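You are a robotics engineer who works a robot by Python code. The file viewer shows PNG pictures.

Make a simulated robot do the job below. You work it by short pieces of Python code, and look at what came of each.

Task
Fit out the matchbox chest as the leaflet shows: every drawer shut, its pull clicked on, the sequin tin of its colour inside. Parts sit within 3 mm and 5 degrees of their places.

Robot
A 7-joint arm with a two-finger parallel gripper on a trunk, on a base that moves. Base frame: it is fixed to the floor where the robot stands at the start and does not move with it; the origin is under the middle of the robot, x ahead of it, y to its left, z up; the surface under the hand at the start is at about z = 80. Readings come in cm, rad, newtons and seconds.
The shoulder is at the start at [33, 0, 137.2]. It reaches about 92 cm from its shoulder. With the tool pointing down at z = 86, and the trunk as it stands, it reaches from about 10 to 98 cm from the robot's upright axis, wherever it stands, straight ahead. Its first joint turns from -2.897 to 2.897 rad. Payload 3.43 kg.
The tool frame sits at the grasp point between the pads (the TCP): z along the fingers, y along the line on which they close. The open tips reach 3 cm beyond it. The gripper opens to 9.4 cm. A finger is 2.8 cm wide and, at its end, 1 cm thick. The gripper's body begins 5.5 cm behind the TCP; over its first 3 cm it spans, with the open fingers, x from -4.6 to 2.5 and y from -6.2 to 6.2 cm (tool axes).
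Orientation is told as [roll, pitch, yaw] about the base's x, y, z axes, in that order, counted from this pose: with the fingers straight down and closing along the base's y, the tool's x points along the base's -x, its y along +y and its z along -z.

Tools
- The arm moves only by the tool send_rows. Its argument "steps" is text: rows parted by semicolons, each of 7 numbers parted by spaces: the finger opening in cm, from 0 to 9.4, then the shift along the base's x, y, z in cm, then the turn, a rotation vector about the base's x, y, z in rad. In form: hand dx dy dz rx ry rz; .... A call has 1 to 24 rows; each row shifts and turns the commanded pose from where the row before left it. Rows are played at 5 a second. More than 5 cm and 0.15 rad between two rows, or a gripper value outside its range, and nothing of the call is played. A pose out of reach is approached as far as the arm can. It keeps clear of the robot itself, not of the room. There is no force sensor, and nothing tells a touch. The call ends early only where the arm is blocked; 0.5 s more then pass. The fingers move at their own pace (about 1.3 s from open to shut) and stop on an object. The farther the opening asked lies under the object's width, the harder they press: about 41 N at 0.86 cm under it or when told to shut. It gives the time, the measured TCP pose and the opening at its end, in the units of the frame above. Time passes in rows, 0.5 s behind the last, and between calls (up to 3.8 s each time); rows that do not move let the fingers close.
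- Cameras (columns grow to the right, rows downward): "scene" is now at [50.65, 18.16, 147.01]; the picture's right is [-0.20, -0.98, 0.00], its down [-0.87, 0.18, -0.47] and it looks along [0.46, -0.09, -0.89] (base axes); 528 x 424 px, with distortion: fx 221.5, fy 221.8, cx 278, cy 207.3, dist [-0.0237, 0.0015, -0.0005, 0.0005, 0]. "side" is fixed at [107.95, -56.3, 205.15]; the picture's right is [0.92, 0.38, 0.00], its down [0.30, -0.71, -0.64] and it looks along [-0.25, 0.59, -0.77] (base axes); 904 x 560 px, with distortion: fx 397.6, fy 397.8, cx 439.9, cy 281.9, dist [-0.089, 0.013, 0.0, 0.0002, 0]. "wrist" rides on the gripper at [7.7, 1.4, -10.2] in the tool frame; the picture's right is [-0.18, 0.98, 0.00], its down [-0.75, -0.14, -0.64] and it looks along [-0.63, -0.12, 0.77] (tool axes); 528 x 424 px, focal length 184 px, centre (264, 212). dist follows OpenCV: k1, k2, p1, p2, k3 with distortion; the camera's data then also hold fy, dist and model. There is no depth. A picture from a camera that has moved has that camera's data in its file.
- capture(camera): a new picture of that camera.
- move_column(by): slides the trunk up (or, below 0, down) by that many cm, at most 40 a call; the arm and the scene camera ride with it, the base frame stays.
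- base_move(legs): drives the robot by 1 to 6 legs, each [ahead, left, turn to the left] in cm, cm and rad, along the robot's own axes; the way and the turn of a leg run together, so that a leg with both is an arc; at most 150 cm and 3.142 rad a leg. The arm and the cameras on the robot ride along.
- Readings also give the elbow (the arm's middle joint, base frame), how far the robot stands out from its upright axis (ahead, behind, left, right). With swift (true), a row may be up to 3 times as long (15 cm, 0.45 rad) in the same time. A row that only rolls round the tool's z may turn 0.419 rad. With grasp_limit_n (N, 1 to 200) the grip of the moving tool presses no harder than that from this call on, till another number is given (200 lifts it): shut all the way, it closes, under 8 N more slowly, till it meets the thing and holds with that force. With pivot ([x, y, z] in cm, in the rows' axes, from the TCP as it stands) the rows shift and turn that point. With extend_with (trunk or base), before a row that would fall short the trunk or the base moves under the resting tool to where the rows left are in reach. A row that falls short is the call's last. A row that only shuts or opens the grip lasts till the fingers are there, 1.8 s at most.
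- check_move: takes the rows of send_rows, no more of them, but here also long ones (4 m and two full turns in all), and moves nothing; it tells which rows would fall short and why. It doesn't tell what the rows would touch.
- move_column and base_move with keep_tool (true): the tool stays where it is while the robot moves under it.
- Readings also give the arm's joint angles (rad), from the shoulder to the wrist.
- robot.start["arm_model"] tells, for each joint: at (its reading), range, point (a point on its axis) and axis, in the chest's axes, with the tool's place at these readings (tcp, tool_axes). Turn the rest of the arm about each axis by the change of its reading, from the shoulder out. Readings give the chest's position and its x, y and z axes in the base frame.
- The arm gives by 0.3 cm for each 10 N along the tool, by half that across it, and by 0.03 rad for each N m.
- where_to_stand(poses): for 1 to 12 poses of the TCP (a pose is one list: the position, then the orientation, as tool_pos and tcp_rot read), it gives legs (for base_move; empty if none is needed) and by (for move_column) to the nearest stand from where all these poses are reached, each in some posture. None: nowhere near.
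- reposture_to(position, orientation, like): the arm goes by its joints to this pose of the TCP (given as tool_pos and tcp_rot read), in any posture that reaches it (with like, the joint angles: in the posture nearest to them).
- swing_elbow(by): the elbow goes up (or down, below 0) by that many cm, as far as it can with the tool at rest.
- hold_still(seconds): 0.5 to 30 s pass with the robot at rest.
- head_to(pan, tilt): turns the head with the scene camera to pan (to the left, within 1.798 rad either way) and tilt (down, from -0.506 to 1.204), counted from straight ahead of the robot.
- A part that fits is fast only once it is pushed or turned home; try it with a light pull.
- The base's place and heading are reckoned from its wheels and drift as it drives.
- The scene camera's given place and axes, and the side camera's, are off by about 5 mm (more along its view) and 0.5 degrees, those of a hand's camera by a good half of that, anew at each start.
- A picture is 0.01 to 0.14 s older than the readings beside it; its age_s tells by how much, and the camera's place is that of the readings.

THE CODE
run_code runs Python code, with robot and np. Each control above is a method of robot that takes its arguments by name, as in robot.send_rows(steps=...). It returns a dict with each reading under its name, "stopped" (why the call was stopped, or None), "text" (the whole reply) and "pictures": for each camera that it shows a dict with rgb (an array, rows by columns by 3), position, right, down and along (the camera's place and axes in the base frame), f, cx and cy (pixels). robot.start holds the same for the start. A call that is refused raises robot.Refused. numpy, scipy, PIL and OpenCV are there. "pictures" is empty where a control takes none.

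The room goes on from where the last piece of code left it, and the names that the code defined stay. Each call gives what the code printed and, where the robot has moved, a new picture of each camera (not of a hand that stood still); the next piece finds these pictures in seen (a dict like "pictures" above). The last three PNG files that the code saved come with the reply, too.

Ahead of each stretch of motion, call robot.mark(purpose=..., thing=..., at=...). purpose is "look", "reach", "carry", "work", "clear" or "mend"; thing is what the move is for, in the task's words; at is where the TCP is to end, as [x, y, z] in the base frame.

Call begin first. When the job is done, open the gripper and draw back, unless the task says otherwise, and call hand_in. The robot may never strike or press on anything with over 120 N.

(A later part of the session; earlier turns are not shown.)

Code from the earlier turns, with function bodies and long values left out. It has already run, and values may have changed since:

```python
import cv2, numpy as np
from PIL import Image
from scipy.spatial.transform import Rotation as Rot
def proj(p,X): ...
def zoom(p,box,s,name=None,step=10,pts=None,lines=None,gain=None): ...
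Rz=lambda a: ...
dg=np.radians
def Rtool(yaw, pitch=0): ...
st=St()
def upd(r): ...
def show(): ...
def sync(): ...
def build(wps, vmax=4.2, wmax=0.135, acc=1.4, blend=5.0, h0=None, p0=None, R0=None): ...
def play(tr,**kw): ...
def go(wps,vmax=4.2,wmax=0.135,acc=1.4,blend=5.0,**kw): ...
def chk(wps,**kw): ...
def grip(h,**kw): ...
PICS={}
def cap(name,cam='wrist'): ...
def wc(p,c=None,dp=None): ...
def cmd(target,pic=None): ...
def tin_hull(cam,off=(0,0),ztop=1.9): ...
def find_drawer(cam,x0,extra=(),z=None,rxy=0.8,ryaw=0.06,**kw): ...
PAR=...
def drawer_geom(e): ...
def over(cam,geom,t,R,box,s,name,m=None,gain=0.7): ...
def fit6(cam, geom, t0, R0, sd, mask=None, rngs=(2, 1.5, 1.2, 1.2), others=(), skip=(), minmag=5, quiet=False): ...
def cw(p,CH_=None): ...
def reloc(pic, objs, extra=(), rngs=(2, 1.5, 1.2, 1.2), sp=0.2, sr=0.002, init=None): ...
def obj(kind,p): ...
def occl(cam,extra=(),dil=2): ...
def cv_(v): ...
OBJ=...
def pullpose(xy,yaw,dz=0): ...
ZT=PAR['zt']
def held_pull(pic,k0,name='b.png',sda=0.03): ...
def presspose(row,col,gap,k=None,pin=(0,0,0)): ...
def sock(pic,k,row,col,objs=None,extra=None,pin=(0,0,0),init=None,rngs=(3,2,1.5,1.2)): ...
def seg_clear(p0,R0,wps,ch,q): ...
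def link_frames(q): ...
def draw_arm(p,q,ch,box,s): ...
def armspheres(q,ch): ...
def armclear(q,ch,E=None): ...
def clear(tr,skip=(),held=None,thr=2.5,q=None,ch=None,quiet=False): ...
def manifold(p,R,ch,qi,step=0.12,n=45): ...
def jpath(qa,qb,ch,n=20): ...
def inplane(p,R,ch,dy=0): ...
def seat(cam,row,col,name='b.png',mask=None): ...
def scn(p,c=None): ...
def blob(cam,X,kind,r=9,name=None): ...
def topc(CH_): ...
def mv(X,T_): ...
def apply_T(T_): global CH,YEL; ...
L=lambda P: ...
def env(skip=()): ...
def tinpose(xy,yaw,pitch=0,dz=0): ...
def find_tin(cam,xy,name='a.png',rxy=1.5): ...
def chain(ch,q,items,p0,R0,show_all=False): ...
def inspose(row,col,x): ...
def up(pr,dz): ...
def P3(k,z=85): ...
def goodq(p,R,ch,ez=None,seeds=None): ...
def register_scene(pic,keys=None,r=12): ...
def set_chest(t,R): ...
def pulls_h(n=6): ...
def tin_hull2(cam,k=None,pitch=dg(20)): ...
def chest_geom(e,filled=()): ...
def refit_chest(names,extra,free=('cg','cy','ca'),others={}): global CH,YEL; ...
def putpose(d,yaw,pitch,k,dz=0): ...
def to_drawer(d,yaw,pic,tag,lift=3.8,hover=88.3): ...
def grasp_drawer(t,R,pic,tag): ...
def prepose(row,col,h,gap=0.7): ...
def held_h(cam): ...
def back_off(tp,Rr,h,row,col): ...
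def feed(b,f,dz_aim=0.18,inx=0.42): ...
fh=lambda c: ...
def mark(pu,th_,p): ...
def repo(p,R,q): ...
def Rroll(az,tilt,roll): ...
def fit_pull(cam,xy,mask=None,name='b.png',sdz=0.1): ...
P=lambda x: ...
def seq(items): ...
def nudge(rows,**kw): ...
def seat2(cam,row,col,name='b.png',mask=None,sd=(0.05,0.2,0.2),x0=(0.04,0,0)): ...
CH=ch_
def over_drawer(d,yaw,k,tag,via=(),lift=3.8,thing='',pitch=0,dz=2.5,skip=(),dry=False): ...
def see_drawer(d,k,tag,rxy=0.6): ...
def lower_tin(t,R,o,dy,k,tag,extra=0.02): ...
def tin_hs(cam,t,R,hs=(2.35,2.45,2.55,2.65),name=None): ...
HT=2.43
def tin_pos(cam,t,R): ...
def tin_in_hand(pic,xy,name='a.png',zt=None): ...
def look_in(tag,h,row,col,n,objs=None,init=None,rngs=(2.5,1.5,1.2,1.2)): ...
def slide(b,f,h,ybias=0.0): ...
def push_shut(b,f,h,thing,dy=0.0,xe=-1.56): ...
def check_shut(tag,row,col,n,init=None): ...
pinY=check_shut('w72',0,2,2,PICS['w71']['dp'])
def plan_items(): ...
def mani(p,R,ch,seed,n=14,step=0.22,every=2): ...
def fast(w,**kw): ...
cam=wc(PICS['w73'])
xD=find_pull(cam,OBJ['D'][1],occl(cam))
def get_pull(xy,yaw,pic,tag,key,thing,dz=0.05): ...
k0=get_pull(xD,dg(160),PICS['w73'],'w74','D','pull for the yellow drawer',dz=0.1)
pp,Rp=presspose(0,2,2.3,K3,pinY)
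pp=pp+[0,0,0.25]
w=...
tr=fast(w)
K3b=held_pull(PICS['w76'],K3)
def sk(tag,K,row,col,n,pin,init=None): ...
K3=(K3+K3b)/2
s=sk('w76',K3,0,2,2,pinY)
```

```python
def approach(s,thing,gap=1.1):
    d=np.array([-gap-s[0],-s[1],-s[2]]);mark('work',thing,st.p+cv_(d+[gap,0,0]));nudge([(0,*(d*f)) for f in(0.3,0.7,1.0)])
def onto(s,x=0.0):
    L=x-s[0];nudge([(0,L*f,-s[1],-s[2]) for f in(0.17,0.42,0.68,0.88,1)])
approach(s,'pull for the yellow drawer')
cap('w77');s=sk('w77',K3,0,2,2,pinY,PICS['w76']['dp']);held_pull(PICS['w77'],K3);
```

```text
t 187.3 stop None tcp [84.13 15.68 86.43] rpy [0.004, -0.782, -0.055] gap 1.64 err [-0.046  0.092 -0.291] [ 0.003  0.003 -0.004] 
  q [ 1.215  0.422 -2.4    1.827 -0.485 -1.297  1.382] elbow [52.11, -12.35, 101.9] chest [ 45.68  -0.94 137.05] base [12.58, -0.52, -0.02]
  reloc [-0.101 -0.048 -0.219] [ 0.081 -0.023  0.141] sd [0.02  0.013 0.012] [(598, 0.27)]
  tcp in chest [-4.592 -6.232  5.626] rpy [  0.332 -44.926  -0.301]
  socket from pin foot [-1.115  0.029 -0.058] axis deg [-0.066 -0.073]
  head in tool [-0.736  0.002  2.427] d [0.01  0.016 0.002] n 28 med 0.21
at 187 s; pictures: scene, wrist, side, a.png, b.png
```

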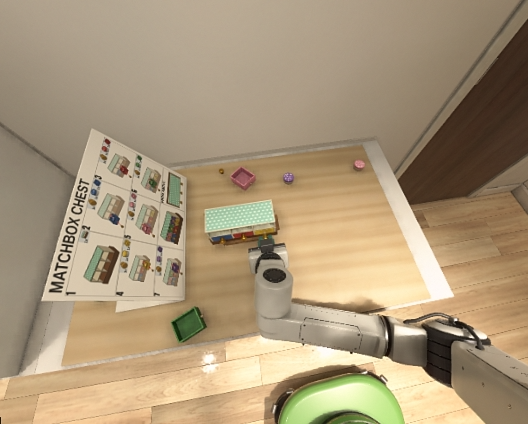

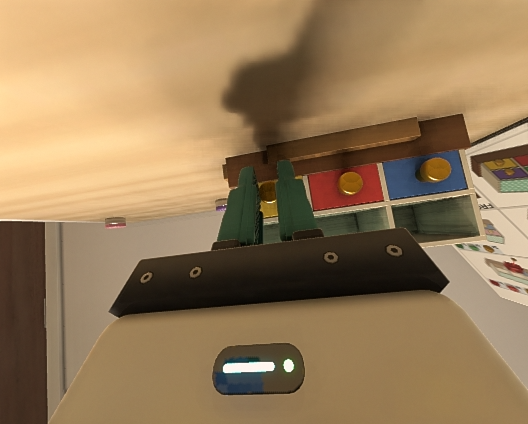

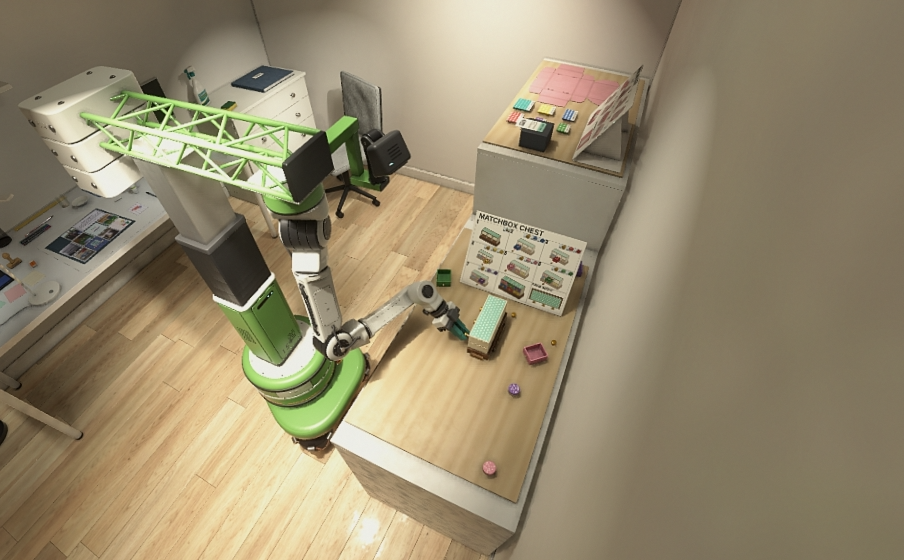

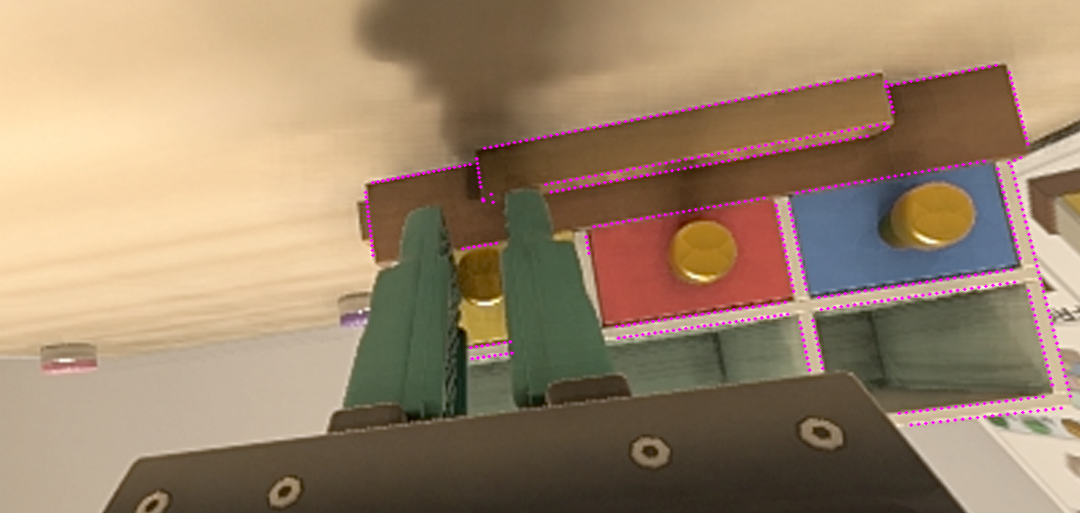

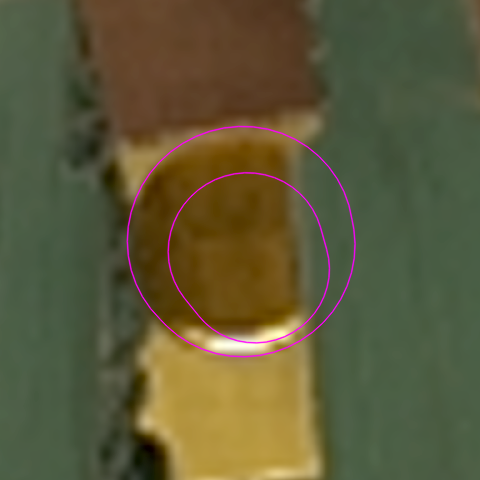

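```python
onto(s)
cap('w78');s=sk('w78',K3,0,2,2,pinY,PICS['w77']['dp']);held_pull(PICS['w78'],K3);
```

```text
t 188.5 stop None tcp [85.09 15.54 86.6 ] rpy [0.004, -0.782, -0.055] gap 1.64 err [-0.198  0.035 -0.179] [ 0.003  0.003 -0.004] 
  q [ 1.201  0.412 -2.358  1.815 -0.473 -1.281  1.356] elbow [52.48, -11.87, 101.74] chest [ 45.67  -0.94 137.05] base [12.57, -0.52, -0.02]
  reloc [-0.078 -0.012 -0.198] [-0.065 -0.045  0.177] sd [0.018 0.01  0.011] [(621, 0.28)]
  tcp in chest [-3.605 -6.298  5.722] rpy [  0.403 -44.898  -0.292]
  socket from pin foot [-0.128 -0.032  0.037] axis deg [-0.007 -0.102]
  head in tool [-0.731 -0.014  2.426] d [ 0.013 -0.    -0.002] n 37 med 0.26
at 189 s; pictures: scene, wrist, side, a.png, b.png
```

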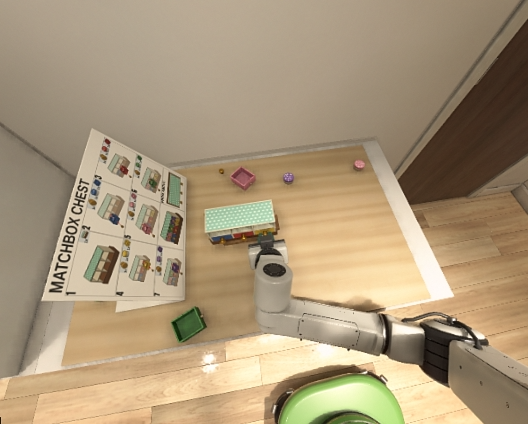

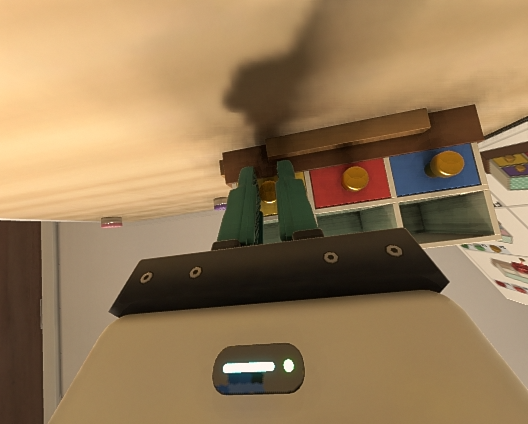

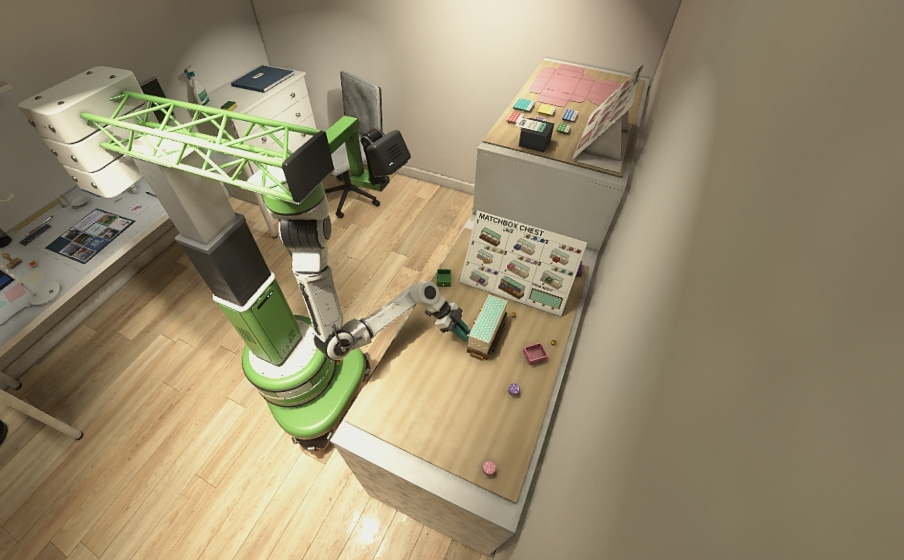

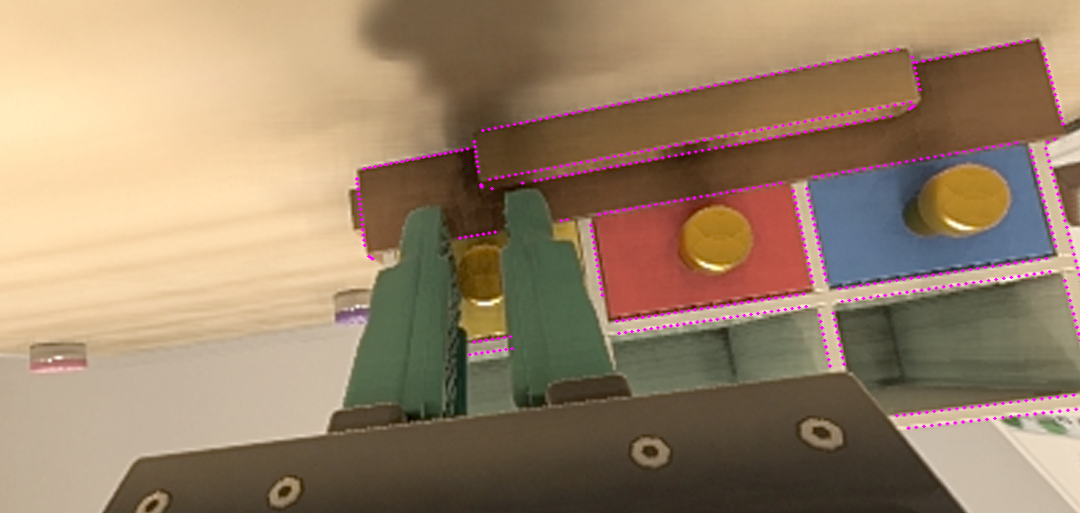

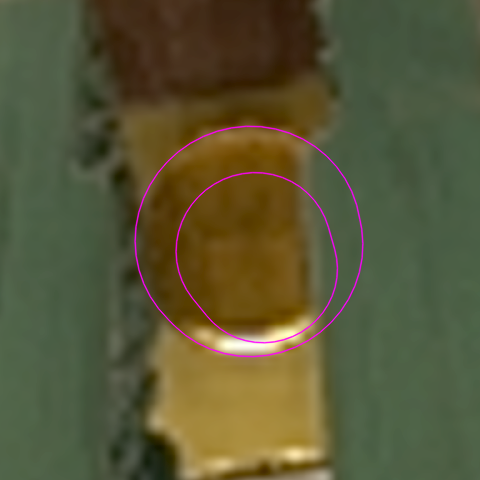

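```python
def press_test(tags,K,row,col,n,pin,init,thing,x=0.58,dz=0.0):
    mark('work',thing,st.p+cv_([x,0,dz]))
    nudge([(0,x*f,0,dz*f) for f in(0.35,0.72,1,1)])
    cap(tags[0]);s1=sk(tags[0],K,row,col,n,pin,init)
    nudge([(0,-(x+0.7)*f,0,-dz) for f in(0.24,0.52,0.8,1)])
    cap(tags[1]);s2=sk(tags[1],K,row,col,n,pin,init)
    Image.fromarray(np.hstack([zoom(PICS[n_],(215,140,335,245),5,gain=0.7) for n_ in tags])).save('b.png');return s1,s2
s1,s2=press_test(('w79','w80'),K3,0,2,2,pinY,PICS['w78']['dp'],'pull for the yellow drawer')
```

```text
t 189.4 stop None tcp [85.2  15.57 86.69] rpy [0.004, -0.778, -0.054] gap 1.64 err [-0.667  0.094 -0.089] [ 0.003  0.007 -0.003] 
  q [ 1.197  0.408 -2.347  1.813 -0.466 -1.285  1.347] elbow [52.43, -11.67, 101.97] chest [ 45.74  -0.87 137.05] base [12.56, -0.53, -0.02]
  reloc [-0.042 -0.004 -0.241] [-0.113 -0.166  0.272] sd [0.019 0.011 0.011] [(613, 0.3)]
  tcp in chest [-3.477 -6.244  5.747] rpy [  0.252 -44.679  -0.13 ]
  socket from pin foot [-0.005  0.024  0.049] axis deg [ 0.048 -0.321]
t 190.6 stop None tcp [84.48 15.58 86.52] rpy [0.006, -0.786, -0.055] gap 1.64 err [-0.109  0.041 -0.259] [ 0.004 -0.001 -0.002] 
  q [ 1.21   0.422 -2.388  1.824 -0.483 -1.293  1.379] elbow [52.45, -11.88, 102.01] chest [ 45.7   -0.95 137.05] base [12.58, -0.52, -0.02]
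  reloc [-0.008 -0.007 -0.182] [-0.046 -0.064  0.201] sd [0.019 0.011 0.012] [(593, 0.26)]
  tcp in chest [-4.2   -6.31   5.701] rpy [  0.332 -45.019  -0.28 ]
  socket from pin foot [-0.721 -0.047  0.023] axis deg [-0.045  0.02 ]
at 191 s; pictures: scene, wrist, side, a.png, b.png
```

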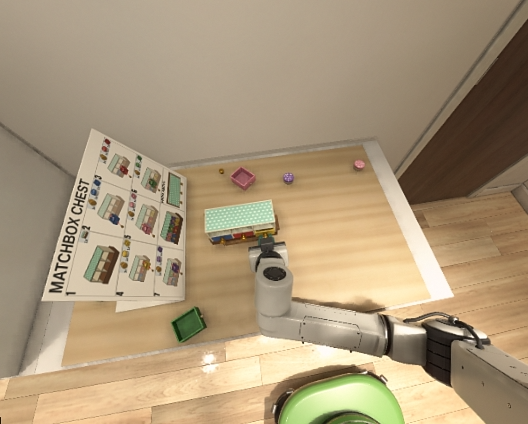

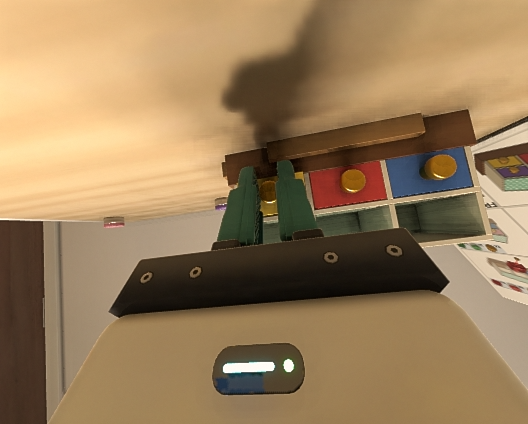

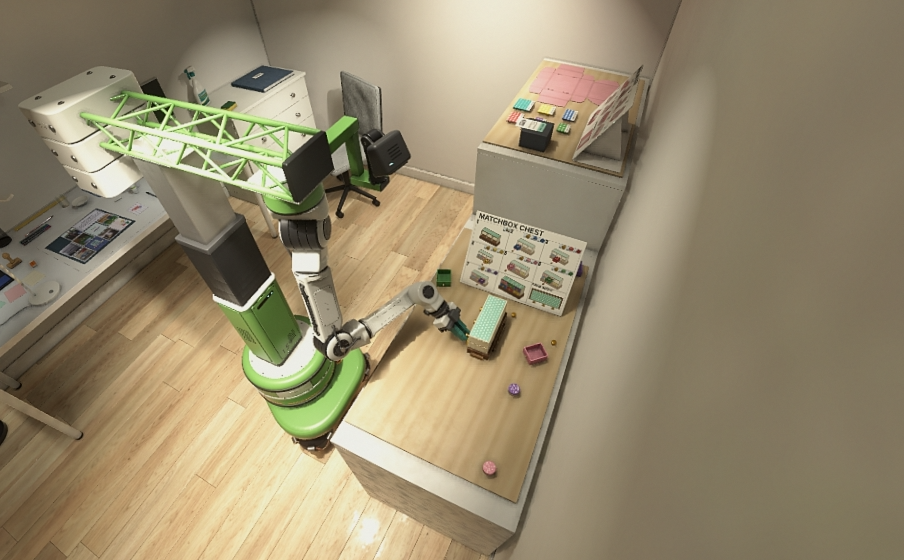

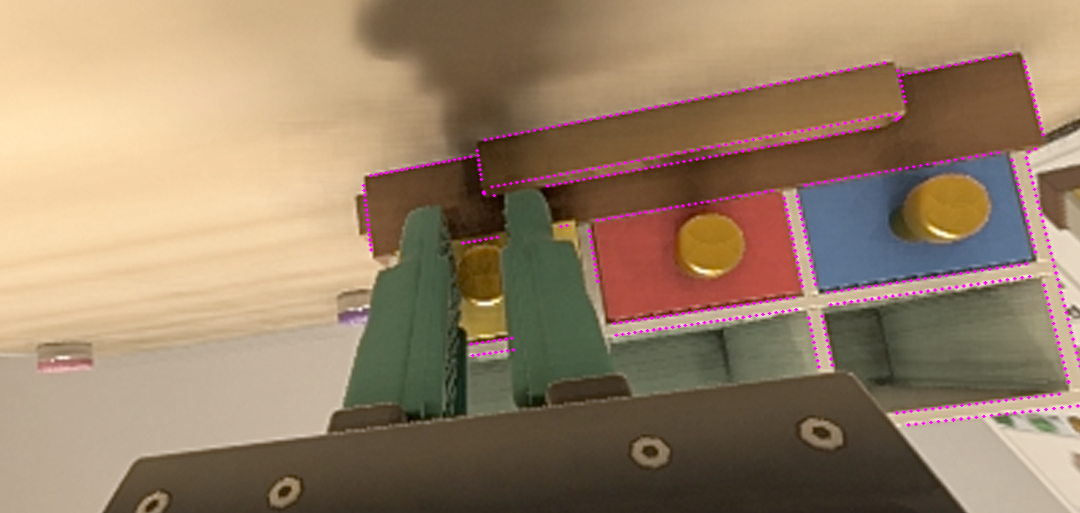

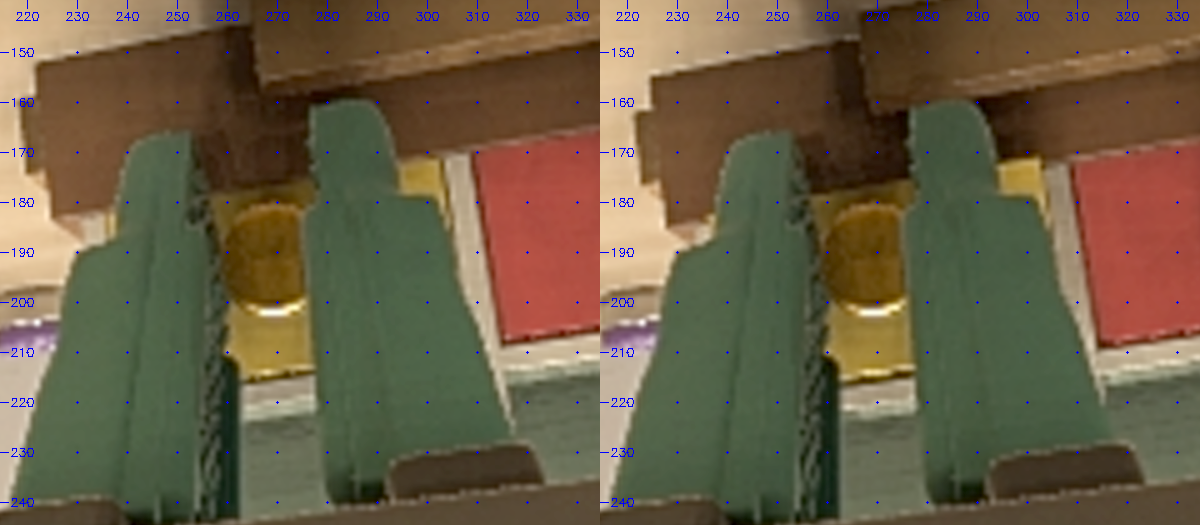

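```python
def shut_release(tag,row,col,n,init,thing,s2):
    e=0.05-s2[0];mark('work',thing,st.p+cv_([e,0,0]))
    nudge([(0,0.3*e),(0,0.7*e),(0,e),(0,e+0.2),(0,e),(3.2,e)])
    cap(tag);tp,Rr=reloc(PICS[tag],[obj('c',CH)],lambda c:pulls_h(n+1),init=init)
    cam=wc(PICS[tag]);ims=[seat2(cam,r_,c_) for r_,c_ in[(0,0),(0,1),(0,2),(1,0),(1,1),(1,2)][:n+1] if r_==row];Image.fromarray(np.hstack(ims)).save('b.png')
shut_release('w81',0,2,2,PICS['w78']['dp'],'yellow drawer',s2)
kd=OBJ['pink'][1].copy();kt=OBJ['ktin'][1].copy();kyw=kd[2]-np.pi/2
ph,Rh=tinpose(kt,kyw,0,4.8);ph=ph-[8.2,-0.15,0]
w=[(st.p+cv_([-2.8,0,0.8]),st.R,3.4,1.5),([83,3,90.5],Rtool(dg(-22),dg(28)),4.0),(ph,Rh,5.0)];tr=fast(w);clear(tr,thr=4);chk(w)
```

```text
t 192.5 stop None tcp [85.17 15.65 86.63] rpy [0.001, -0.786, -0.053] gap 3.23 err [-0.189  0.149 -0.149] [ 0.001 -0.001 -0.004] 
  q [ 1.196  0.412 -2.354  1.812 -0.478 -1.283  1.36 ] elbow [52.51, -11.54, 102.06] chest [ 45.71  -0.95 137.05] base [12.58, -0.52, -0.02]
  reloc [-0.038 -0.115 -0.173] [-0.008 -0.057  0.22 ] sd [0.018 0.011 0.01 ] [(617, 0.26)]
  tcp in chest [-3.47  -6.274  5.734] rpy [  0.22  -45.168  -0.272]
  pull seat (0, 0) [ 0.002 -0.002  0.032] n 128
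  pull seat (0, 1) [0.04  0.087 0.003] n 72
  pull seat (0, 2) [ 0.06  -0.075 -0.017] n 40
  rows 15 ik err 0.0 margin 0.15 q [ 0.87  0.75 -1.09  1.24  0.65 -1.63  1.01] elbow [ 65. -19. 111.] | near: fing-chest 1.0@0, fing-plinth 1.7@0, fing-table 3.2@0
15 rows; every row is in reach
  my ik [ 0.87  0.75 -1.09  1.24  0.65 -1.63  1.01] 0.0 elbow [ 65. -19. 111.] lowest 101
at 193 s; pictures: scene, wrist, side, b.png
```

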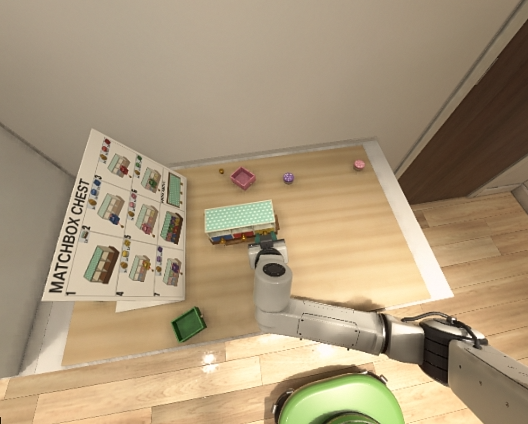

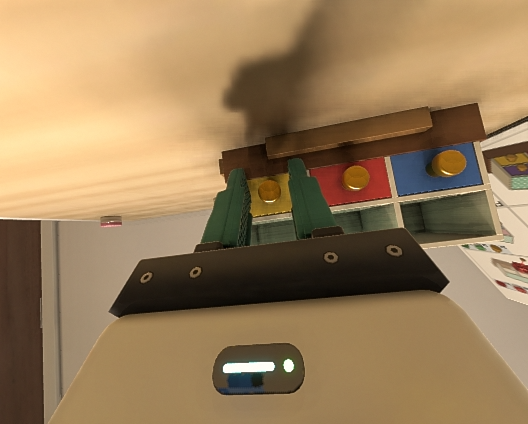

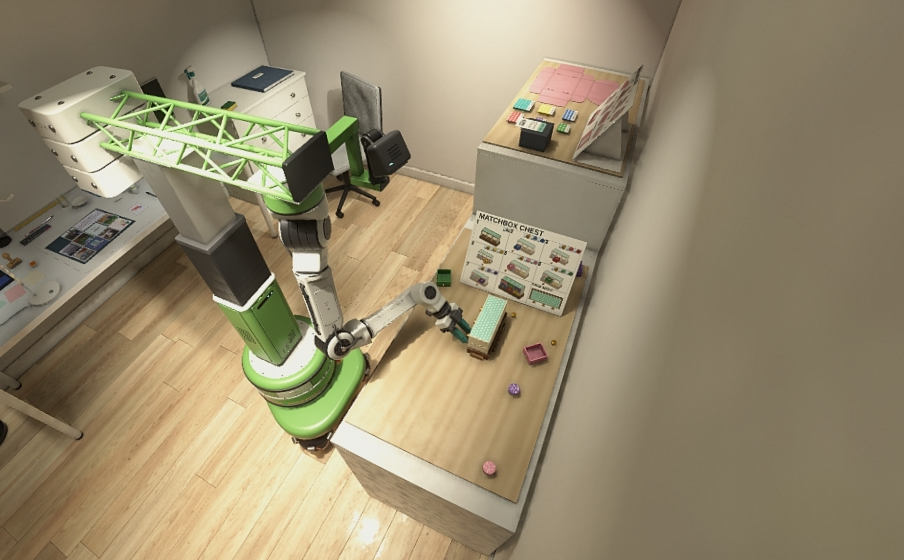

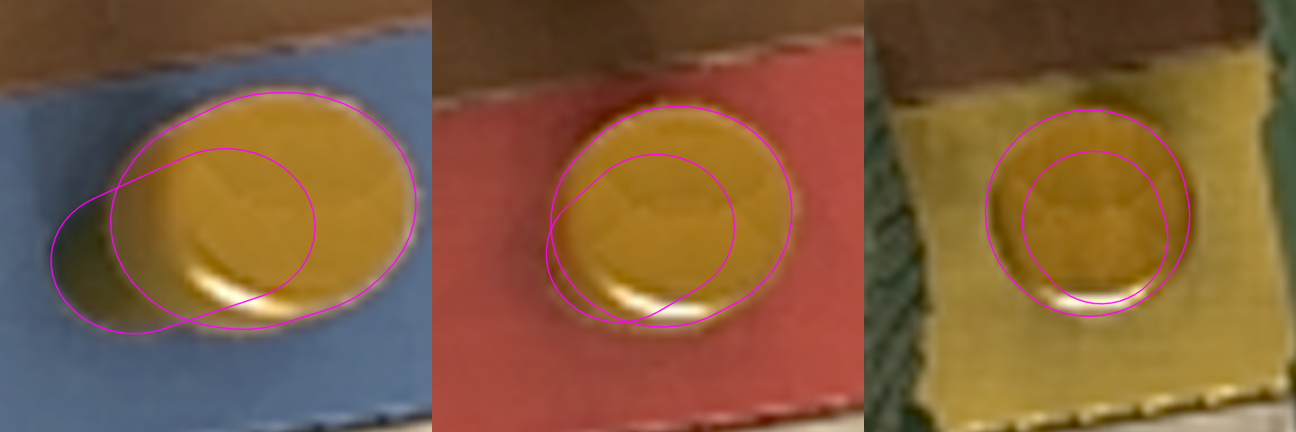

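```python
mark('reach','pink sequin tin',tinpose(kt,kyw)[0]);play(tr)
def chest_scene(tag,apply=False):
    c=scn(cap(tag,'scene'));t,R=fit6(c,chest_geom(PAR),np.r_[CH[:2],ZT],Rz(CH[2]),[.5,.5,.02,.001,.001,.01],np.zeros((424,528),bool),rngs=(2,1.5,1.2,1.2));over(c,chest_geom(PAR),t,R,[int(v) for v in np.r_[proj(c,cw([3,0,5]))[0]-[60,40],proj(c,cw([3,0,5]))[0]+[60,40]]],7,'c.png')
    print('  chest by scene',t,np.degrees(np.arctan2(R[1,0],R[0,0])),'map',CH[:2],np.degrees(CH[2]));return t,R
tA,RA=chest_scene('s82')
r=robot.base_move(legs=[[8.2,0,0]]);upd(r);sync();show();print(r['stopped'])
tB,RB_=chest_scene('s83')
cap('w83');cam=wc(PICS['w83']);xt=find_tin(cam,kt)
```

```text
t 196.0 stop None tcp [ 99.09 -23.25  89.29] rpy [0.005, 0.001, -0.872] gap 4.94 err [-0.08   0.163 -0.25 ] [ 0.004 -0.003  0.004] 
  q [ 0.934  0.834 -1.306  1.276  0.799 -1.559  1.098] elbow [64.85, -21.87, 112.72] chest [ 45.73  -0.94 137.02] base [12.58, -0.52, -0.02]
  fit6 d [-0.106 -0.009 -0.003] [ 0.009 -0.026 -0.057] sd [0.014 0.015 0.019] [0.056 0.054 0.1  ] n 1088 med 0.23
  chest by scene [88.782 21.669 80.637] -2.837332722031192 map [88.889 21.673] -2.7799621758629547
t 197.5 stop None tcp [107.19 -23.48  89.45] rpy [0.002, 0.001, -0.876] gap 4.94 err [0. 0. 0.] [0. 0. 0.] 
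  q [ 0.934  0.834 -1.306  1.276  0.799 -1.559  1.098] elbow [73.09, -21.9, 113.02] chest [ 53.79  -1.15 137.05] base [20.27, -0.36, -0.02]
None
  fit6 d [-0.188 -0.075  0.001] [ 0.001  0.    -0.154] sd [0.011 0.015 0.019] [0.056 0.053 0.087] n 1099 med 0.2
  chest by scene [88.697 21.607 80.64 ] -2.933756986276787 map [88.889 21.673] -2.7799621758629547
  tin [107.575 -23.686   1.86 ] 0.31321532802151825
at 198 s; pictures: scene, wrist, side, c.png, a.png
```

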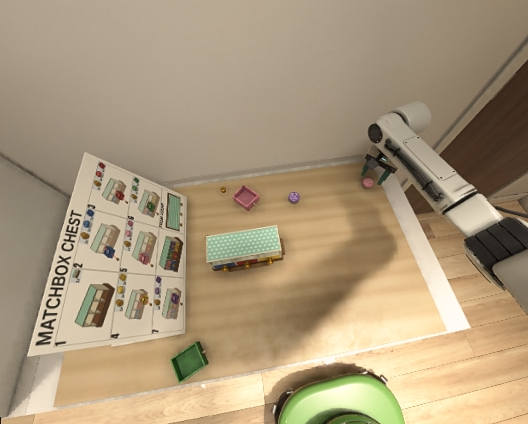

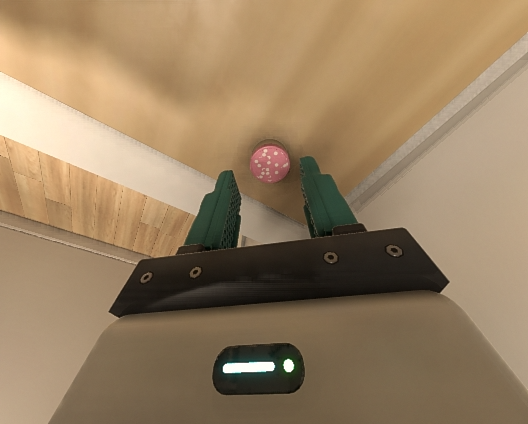

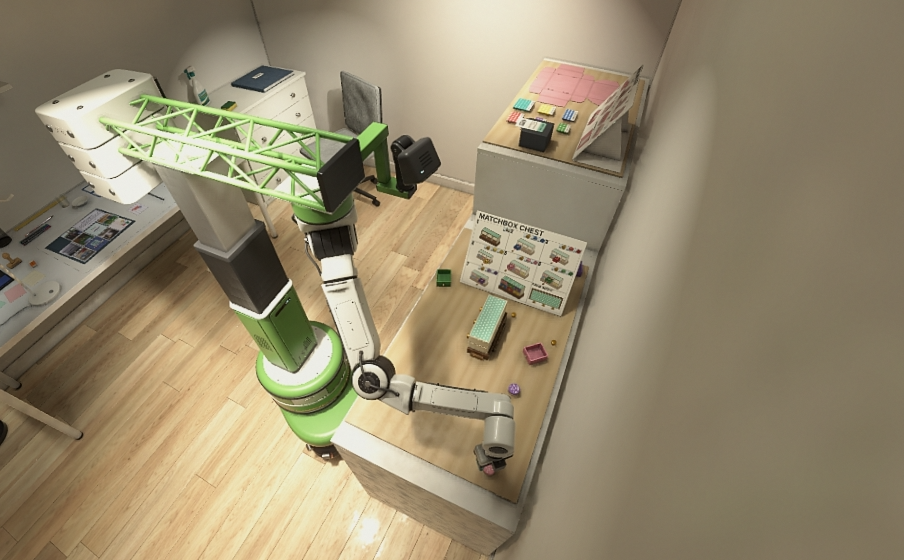

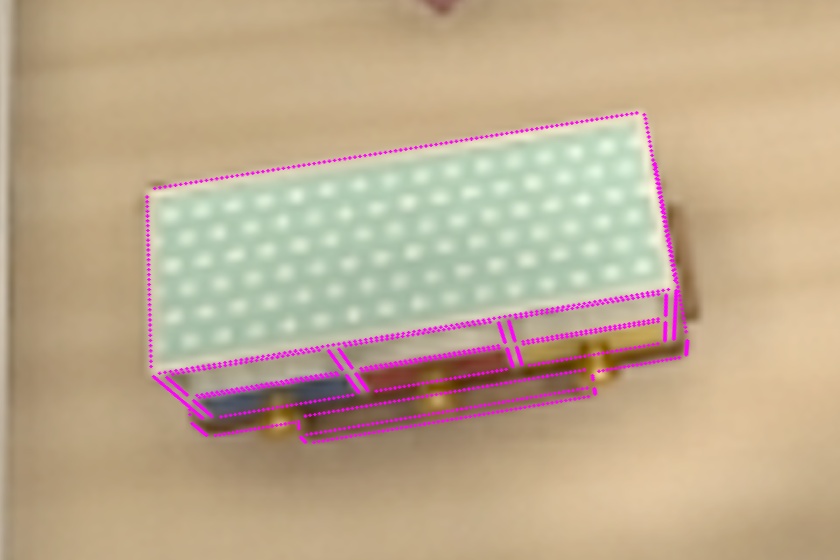

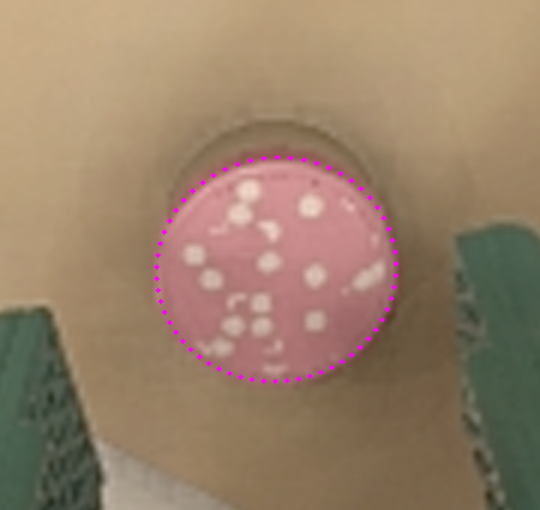

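```python
apply_T([-0.085,-0.06,-0.0017]);kd=OBJ['pink'][1].copy()
def get_tin(xt,yaw,pic,tags,key,thing):
    xt=np.array(xt)+0.07*np.array([np.cos(yaw),np.sin(yaw)])
    pg,Rg=tinpose(xt,yaw);tg=cmd(pg,pic);mark('reach',thing,tg)
    go([(tg,Rg,4.9)],vmax=2.0,acc=1.0)
    cap(tags[0]);k_=tin_in_hand(PICS[tags[0]],xt,name='b.png')
    if np.hypot(*k_[:2])>0.45: raise RuntimeError('off')
    grip(0,grasp_limit_n=15);OBJ.pop(key)
    cap(tags[1]);return tin_in_hand(PICS[tags[1]],xt)
KK=get_tin(xt,kyw,PICS['w83'],('w84','w85'),'ktin','pink sequin tin');print(st.p,wc(PICS['w85'])['tp'])
over_drawer(kd,kyw,KK,'w86',lift=4.2,dry=True)
```

```text
t 198.8 stop None tcp [107.48 -23.85  84.74] rpy [0.002, 0.001, -0.876] gap 4.94 err [-0.148 -0.104 -0.086] [ 0.002 -0.001 -0.   ] 
  q [ 0.862  0.819 -1.304  1.1    0.794 -1.431  1.042] elbow [74.06, -20.26, 112.29] chest [ 53.66  -1.14 137.04] base [20.56, -0.62, -0.023]
  tin top in tool [-0.068  0.084  2.032] 0.19842479026252047
t 200.7 stop None tcp [107.52 -23.84  84.77] rpy [0.004, 0.001, -0.876] gap 3.65 err [-0.108 -0.094 -0.056] [ 0.003 -0.002 -0.   ] 
  q [ 0.86   0.82  -1.3    1.098  0.794 -1.431  1.042] elbow [74.48, -20.14, 112.65] chest [ 53.65  -1.14 137.05] base [20.57, -0.62, -0.023]
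  tin top in tool [-0.054 -0.03   2.06 ] 0.38713137828454397
[107.628 -23.746  84.826] [107.488 -23.836  84.79 ]
  rows 15 ik err 0.0 margin 0.38 q [ 0.15  0.83 -1.24  1.15  0.77 -1.51  1.77] elbow [ 82.  -2. 113.] | near: held-pink -0.4@14, held-table 0.7@0, fing-pink 0.9@14
15 rows; every row is in reach
  my ik [ 0.15  0.83 -1.24  1.15  0.77 -1.51  1.77] 0.0 elbow [ 82.  -2. 113.] lowest 111
at 201 s; pictures: scene, wrist, side, b.png, a.png
```

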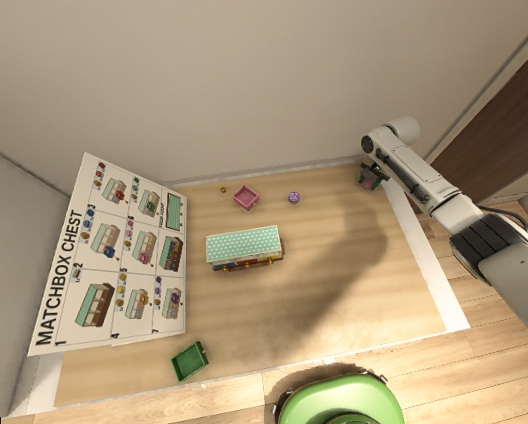

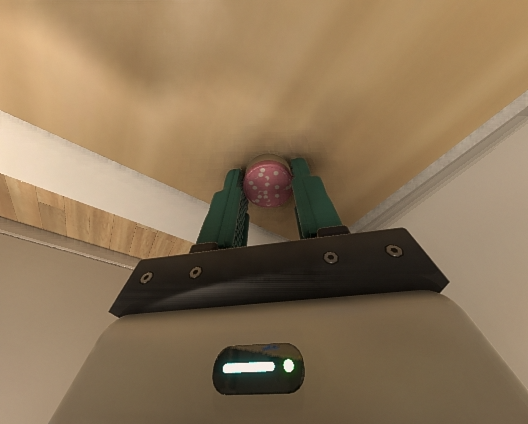

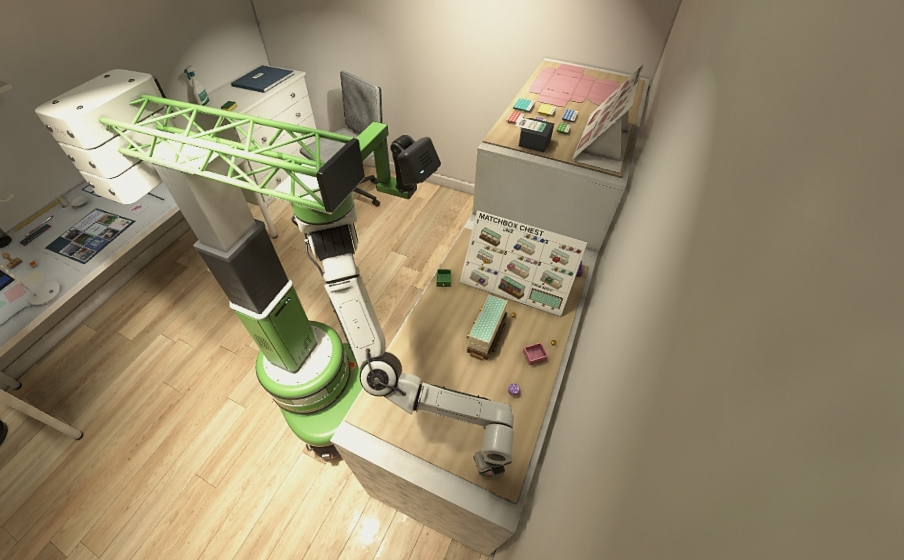

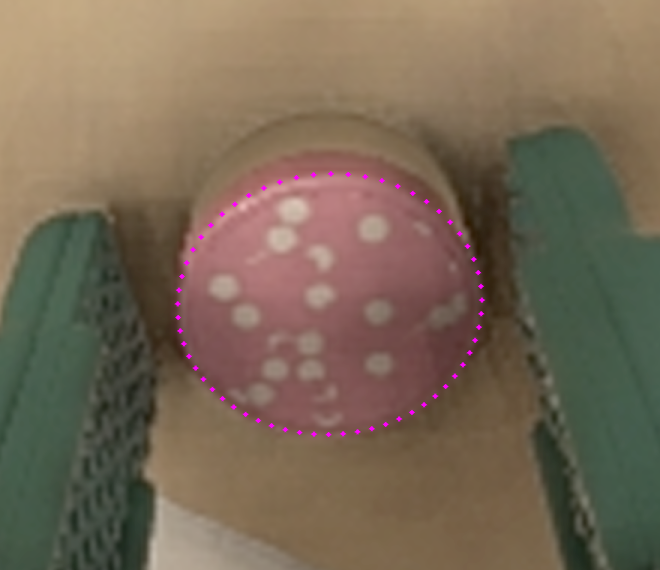

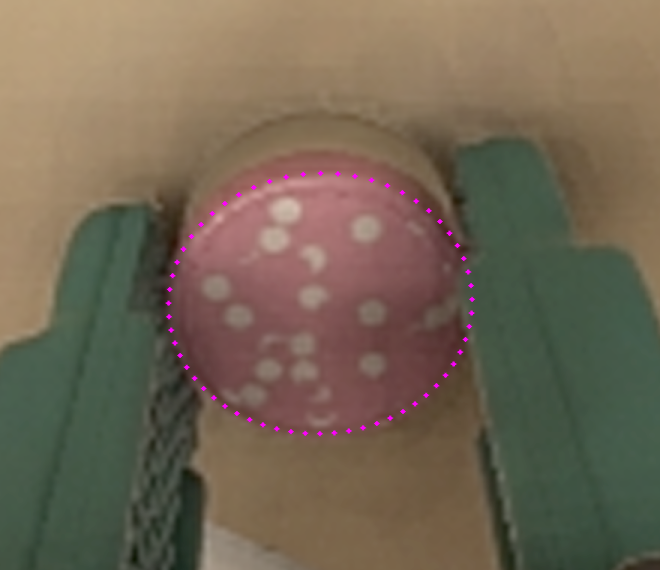

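```python
KK=np.array([-0.03,-0.02,2.0])
def lower_tin(t,R,o,dy,k,tag,extra=0.0):
    d=R@np.array([-o[0],-o[1],0]);L=o[2]-HT+extra;p0_=st.p.copy();Rn=Rz(dy*0.8)@st.R;print('  lower',round(L,2),'shift',d)
    play([(0,p0_+d*f+[0,0,-L*g],Rn) for f,g in((0.7,0.12),(1,0.42),(1,0.72),(1,0.92),(1,1))])
    cap(tag);cam=wc(PICS[tag]);th_=[tin_hull(cam,k[:2],k[2]-0.12)];m=occl(cam,th_)
    t2,R2=fit6(cam,drawer_geom(PAR),t,R,[.2,.2,.15,.001,.001,.02],m,rngs=(2.5,1.5,1.2,1.2));over(cam,drawer_geom(PAR),t2,R2,(205,120,335,245),6,'a.png',m)
    o=R2.T@(cam['tp']+cam['tR']@k-t2);print('  tin top in drawer (by grip)',o);tin_pos(cam,t2,R2);return t2,R2,o
tk,Rk_,o,dy=over_drawer(kd,kyw,KK,'w86',lift=4.4,thing='pink sequin tin')
```

```text
rows 15 ik err 0.0 margin 0.38 q [ 0.15  0.83 -1.24  1.15  0.77 -1.51  1.77] elbow [ 82.  -2. 113.] | near: held-pink -0.4@14, held-table 0.8@0, fing-pink 0.9@14
t 204.1 stop None tcp [109.51  17.97  87.83] rpy [0.0, 0.001, -0.876] gap 3.65 err [-0.077  0.091  0.14 ] [ 0.001  0.001 -0.   ] 
  q [ 0.138  0.824 -1.241  1.162  0.771 -1.518  1.773] elbow [82.11, -2.01, 112.82] chest [ 53.64  -1.13 137.09] base [20.56, -0.62, -0.023]
fit [110.176  18.068   0.679  80.64    6.773   5.769   2.969] n 94 med 0.2 p80 0.49
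  yaw deg 38.89
  fit6 d [-0.015  0.034  0.104] [-0.003  0.001  0.057] sd [0.018 0.023 0.068] [0.056 0.057 0.243] n 112 med 0.18
  drawer [110.143  18.085  80.744] 38.94260582806986 tin top in drawer [-0.651  0.274  5.093] yaw off -0.8491038369795677
at 204 s; pictures: scene, wrist, side, a.png
```

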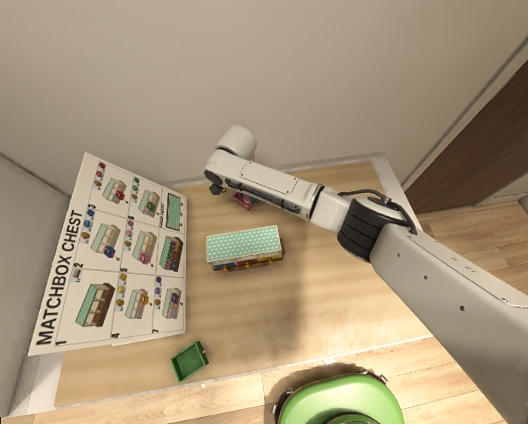

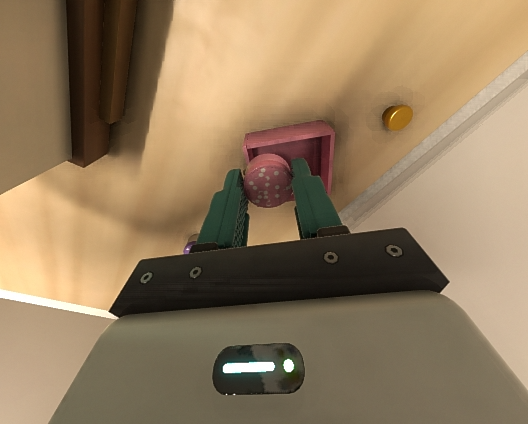

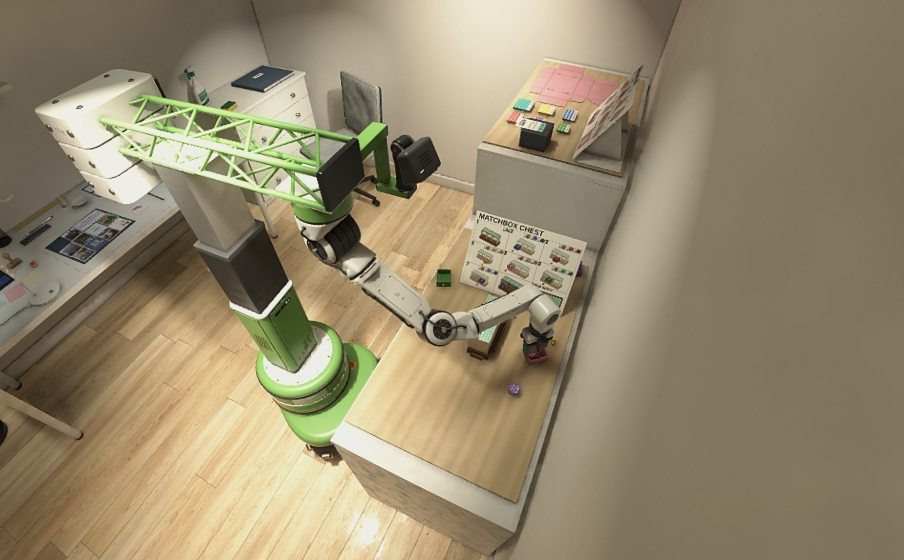

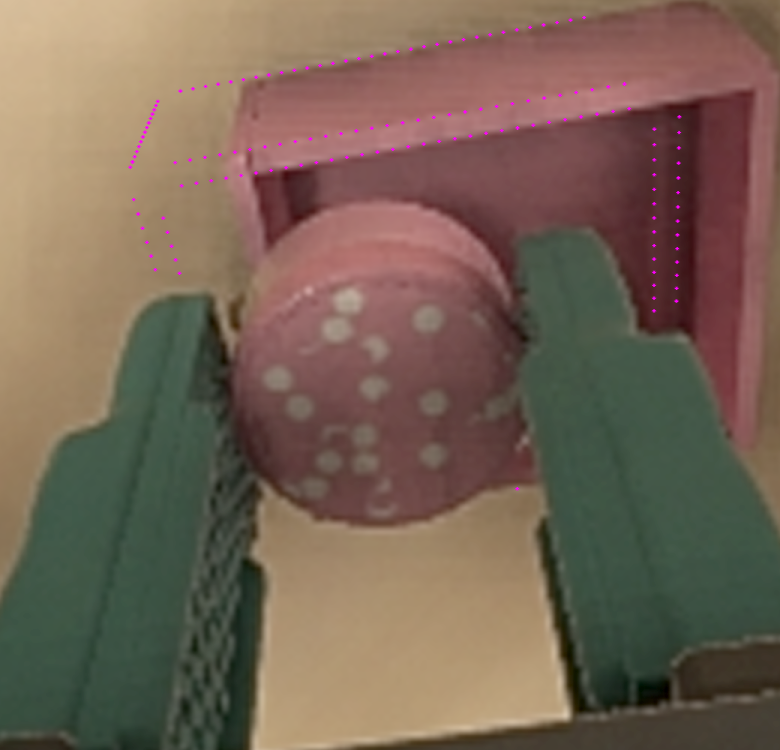

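```python
cam=wc(PICS['w86']);th_=[tin_hull(cam,KK[:2],KK[2]-0.12)];m=occl(cam,th_)
x0=np.r_[kd[:2]+2.0*np.array([np.cos(kd[2]),np.sin(kd[2])]),kd[2]]
x=find_drawer(cam,x0,th_,rxy=0.8,ryaw=0.06,name=None)
tk,Rk_=fit6(cam,drawer_geom(PAR),np.r_[x[:2],ZT],Rz(x[2]),[.2,.2,.15,.02,.02,.02],m);over(cam,drawer_geom(PAR),tk,Rk_,(215,110,345,235),6,'a.png',m)
print('now',tk,np.degrees(Rot.from_matrix(Rk_).as_rotvec()),'tin in drawer',Rk_.T@(cam['tp']+cam['tR']@KK-tk),'map',kd)
c=scn(PICS['s83']);u=proj(c,np.r_[kd[:2],ZT+1.5])[0];bx=[int(v) for v in(u[0]-30,u[1]-25,u[0]+30,u[1]+25)]
over(c,drawer_geom(PAR),np.r_[kd[:2],ZT],Rz(kd[2]),bx,9,'b1.png');over(c,drawer_geom(PAR),tk,Rk_,bx,9,'b2.png')
Image.fromarray(np.hstack([np.array(Image.open(n)) for n in('b1.png','b2.png')])).save('b.png')
cap('d86','side');Image.fromarray(np.hstack([zoom(PICS[n],(505,320,565,380),9) for n in('d48','d86')])).save('c.png')
```

```text
fit [111.109  18.818   0.678  80.64    6.773   5.769   2.969] n 126 med 0.19 p80 0.29
  yaw deg 38.83
  fit6 d [ 0.01  -0.01  -0.043] [ 0.055 -0.099  0.128] sd [0.027 0.015 0.038] [0.251 0.635 0.242] n 156 med 0.18
now [111.123  18.817  80.596] [ 0.087 -0.076 38.954] tin in drawer [-1.864  0.327  5.243] map [109.59   17.843   0.694]
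at 204 s; pictures: b2.png, b.png, c.png
```

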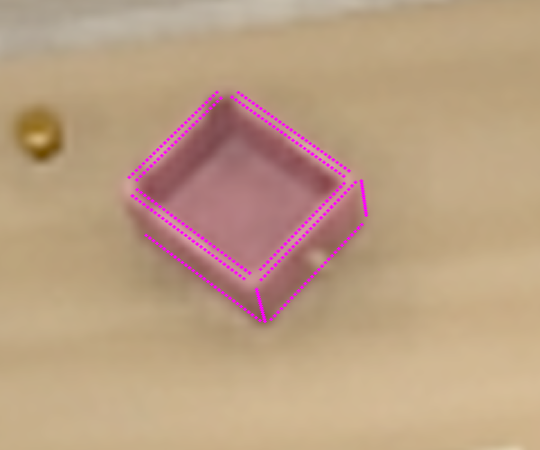

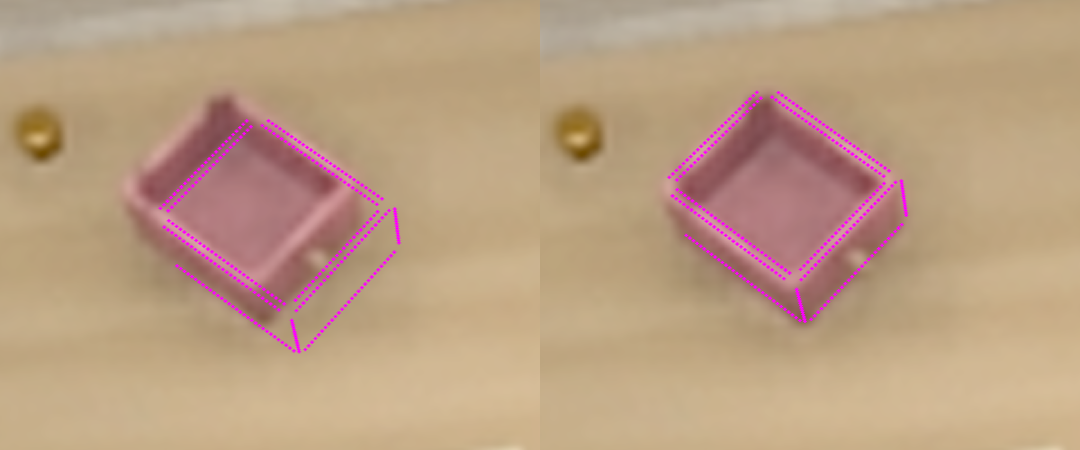

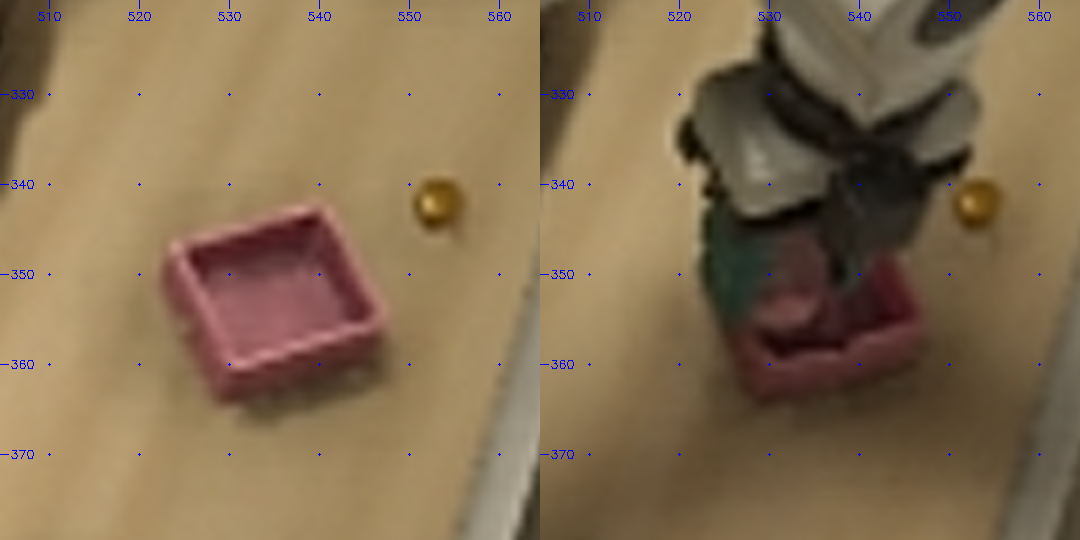

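```python
kd=np.r_[tk[:2],np.arctan2(Rk_[1,0],Rk_[0,0])];OBJ['pink']=('d',kd.copy())
o=Rk_.T@(cam['tp']+cam['tR']@KK-tk);d=Rz(kd[2])@[-o[0],-o[1],0];p0=st.p.copy();Rn_=Rtool(kd[2]-np.pi/2);kyw=kd[2]-np.pi/2
mark('mend','pink sequin tin',p0+d+[0,0,-0.25])
play([(0,p0+d*f+[0,0,z],Rn_ if f>0 else st.R) for f,z in((0,0.45),(0.08,0.8),(0.45,0.85),(0.85,0.75),(1,0.3),(1,-0.2))])
tk,Rk_,o,dy=see_drawer(kd,KK,'w87')
```

```text
t 205.7 stop None tcp [111.08  18.74  87.51] rpy [0.002, 0.004, -0.888] gap 3.65 err [-0.162 -0.056  0.02 ] [0.004 0.001 0.003] 
  q [ 0.061  0.867 -1.213  1.026  0.805 -1.461  1.745] elbow [82.79, 0.11, 113.96] chest [ 53.66  -1.12 137.08] base [20.56, -0.62, -0.023]
fit [110.974  18.916   0.685  80.64    6.773   5.769   2.969] n 115 med 0.15 p80 0.25
  yaw deg 39.24
  fit6 d [-0.004 -0.008 -0.032] [ 0.007 -0.004  0.001] sd [0.011 0.011 0.035] [0.056 0.057 0.177] n 144 med 0.14
  drawer [110.976  18.907  80.607] 39.24348583642901 tin top in drawer [-0.053 -0.246  4.801] yaw off 0.07270811808111141
at 206 s; pictures: scene, wrist, side, a.png
```

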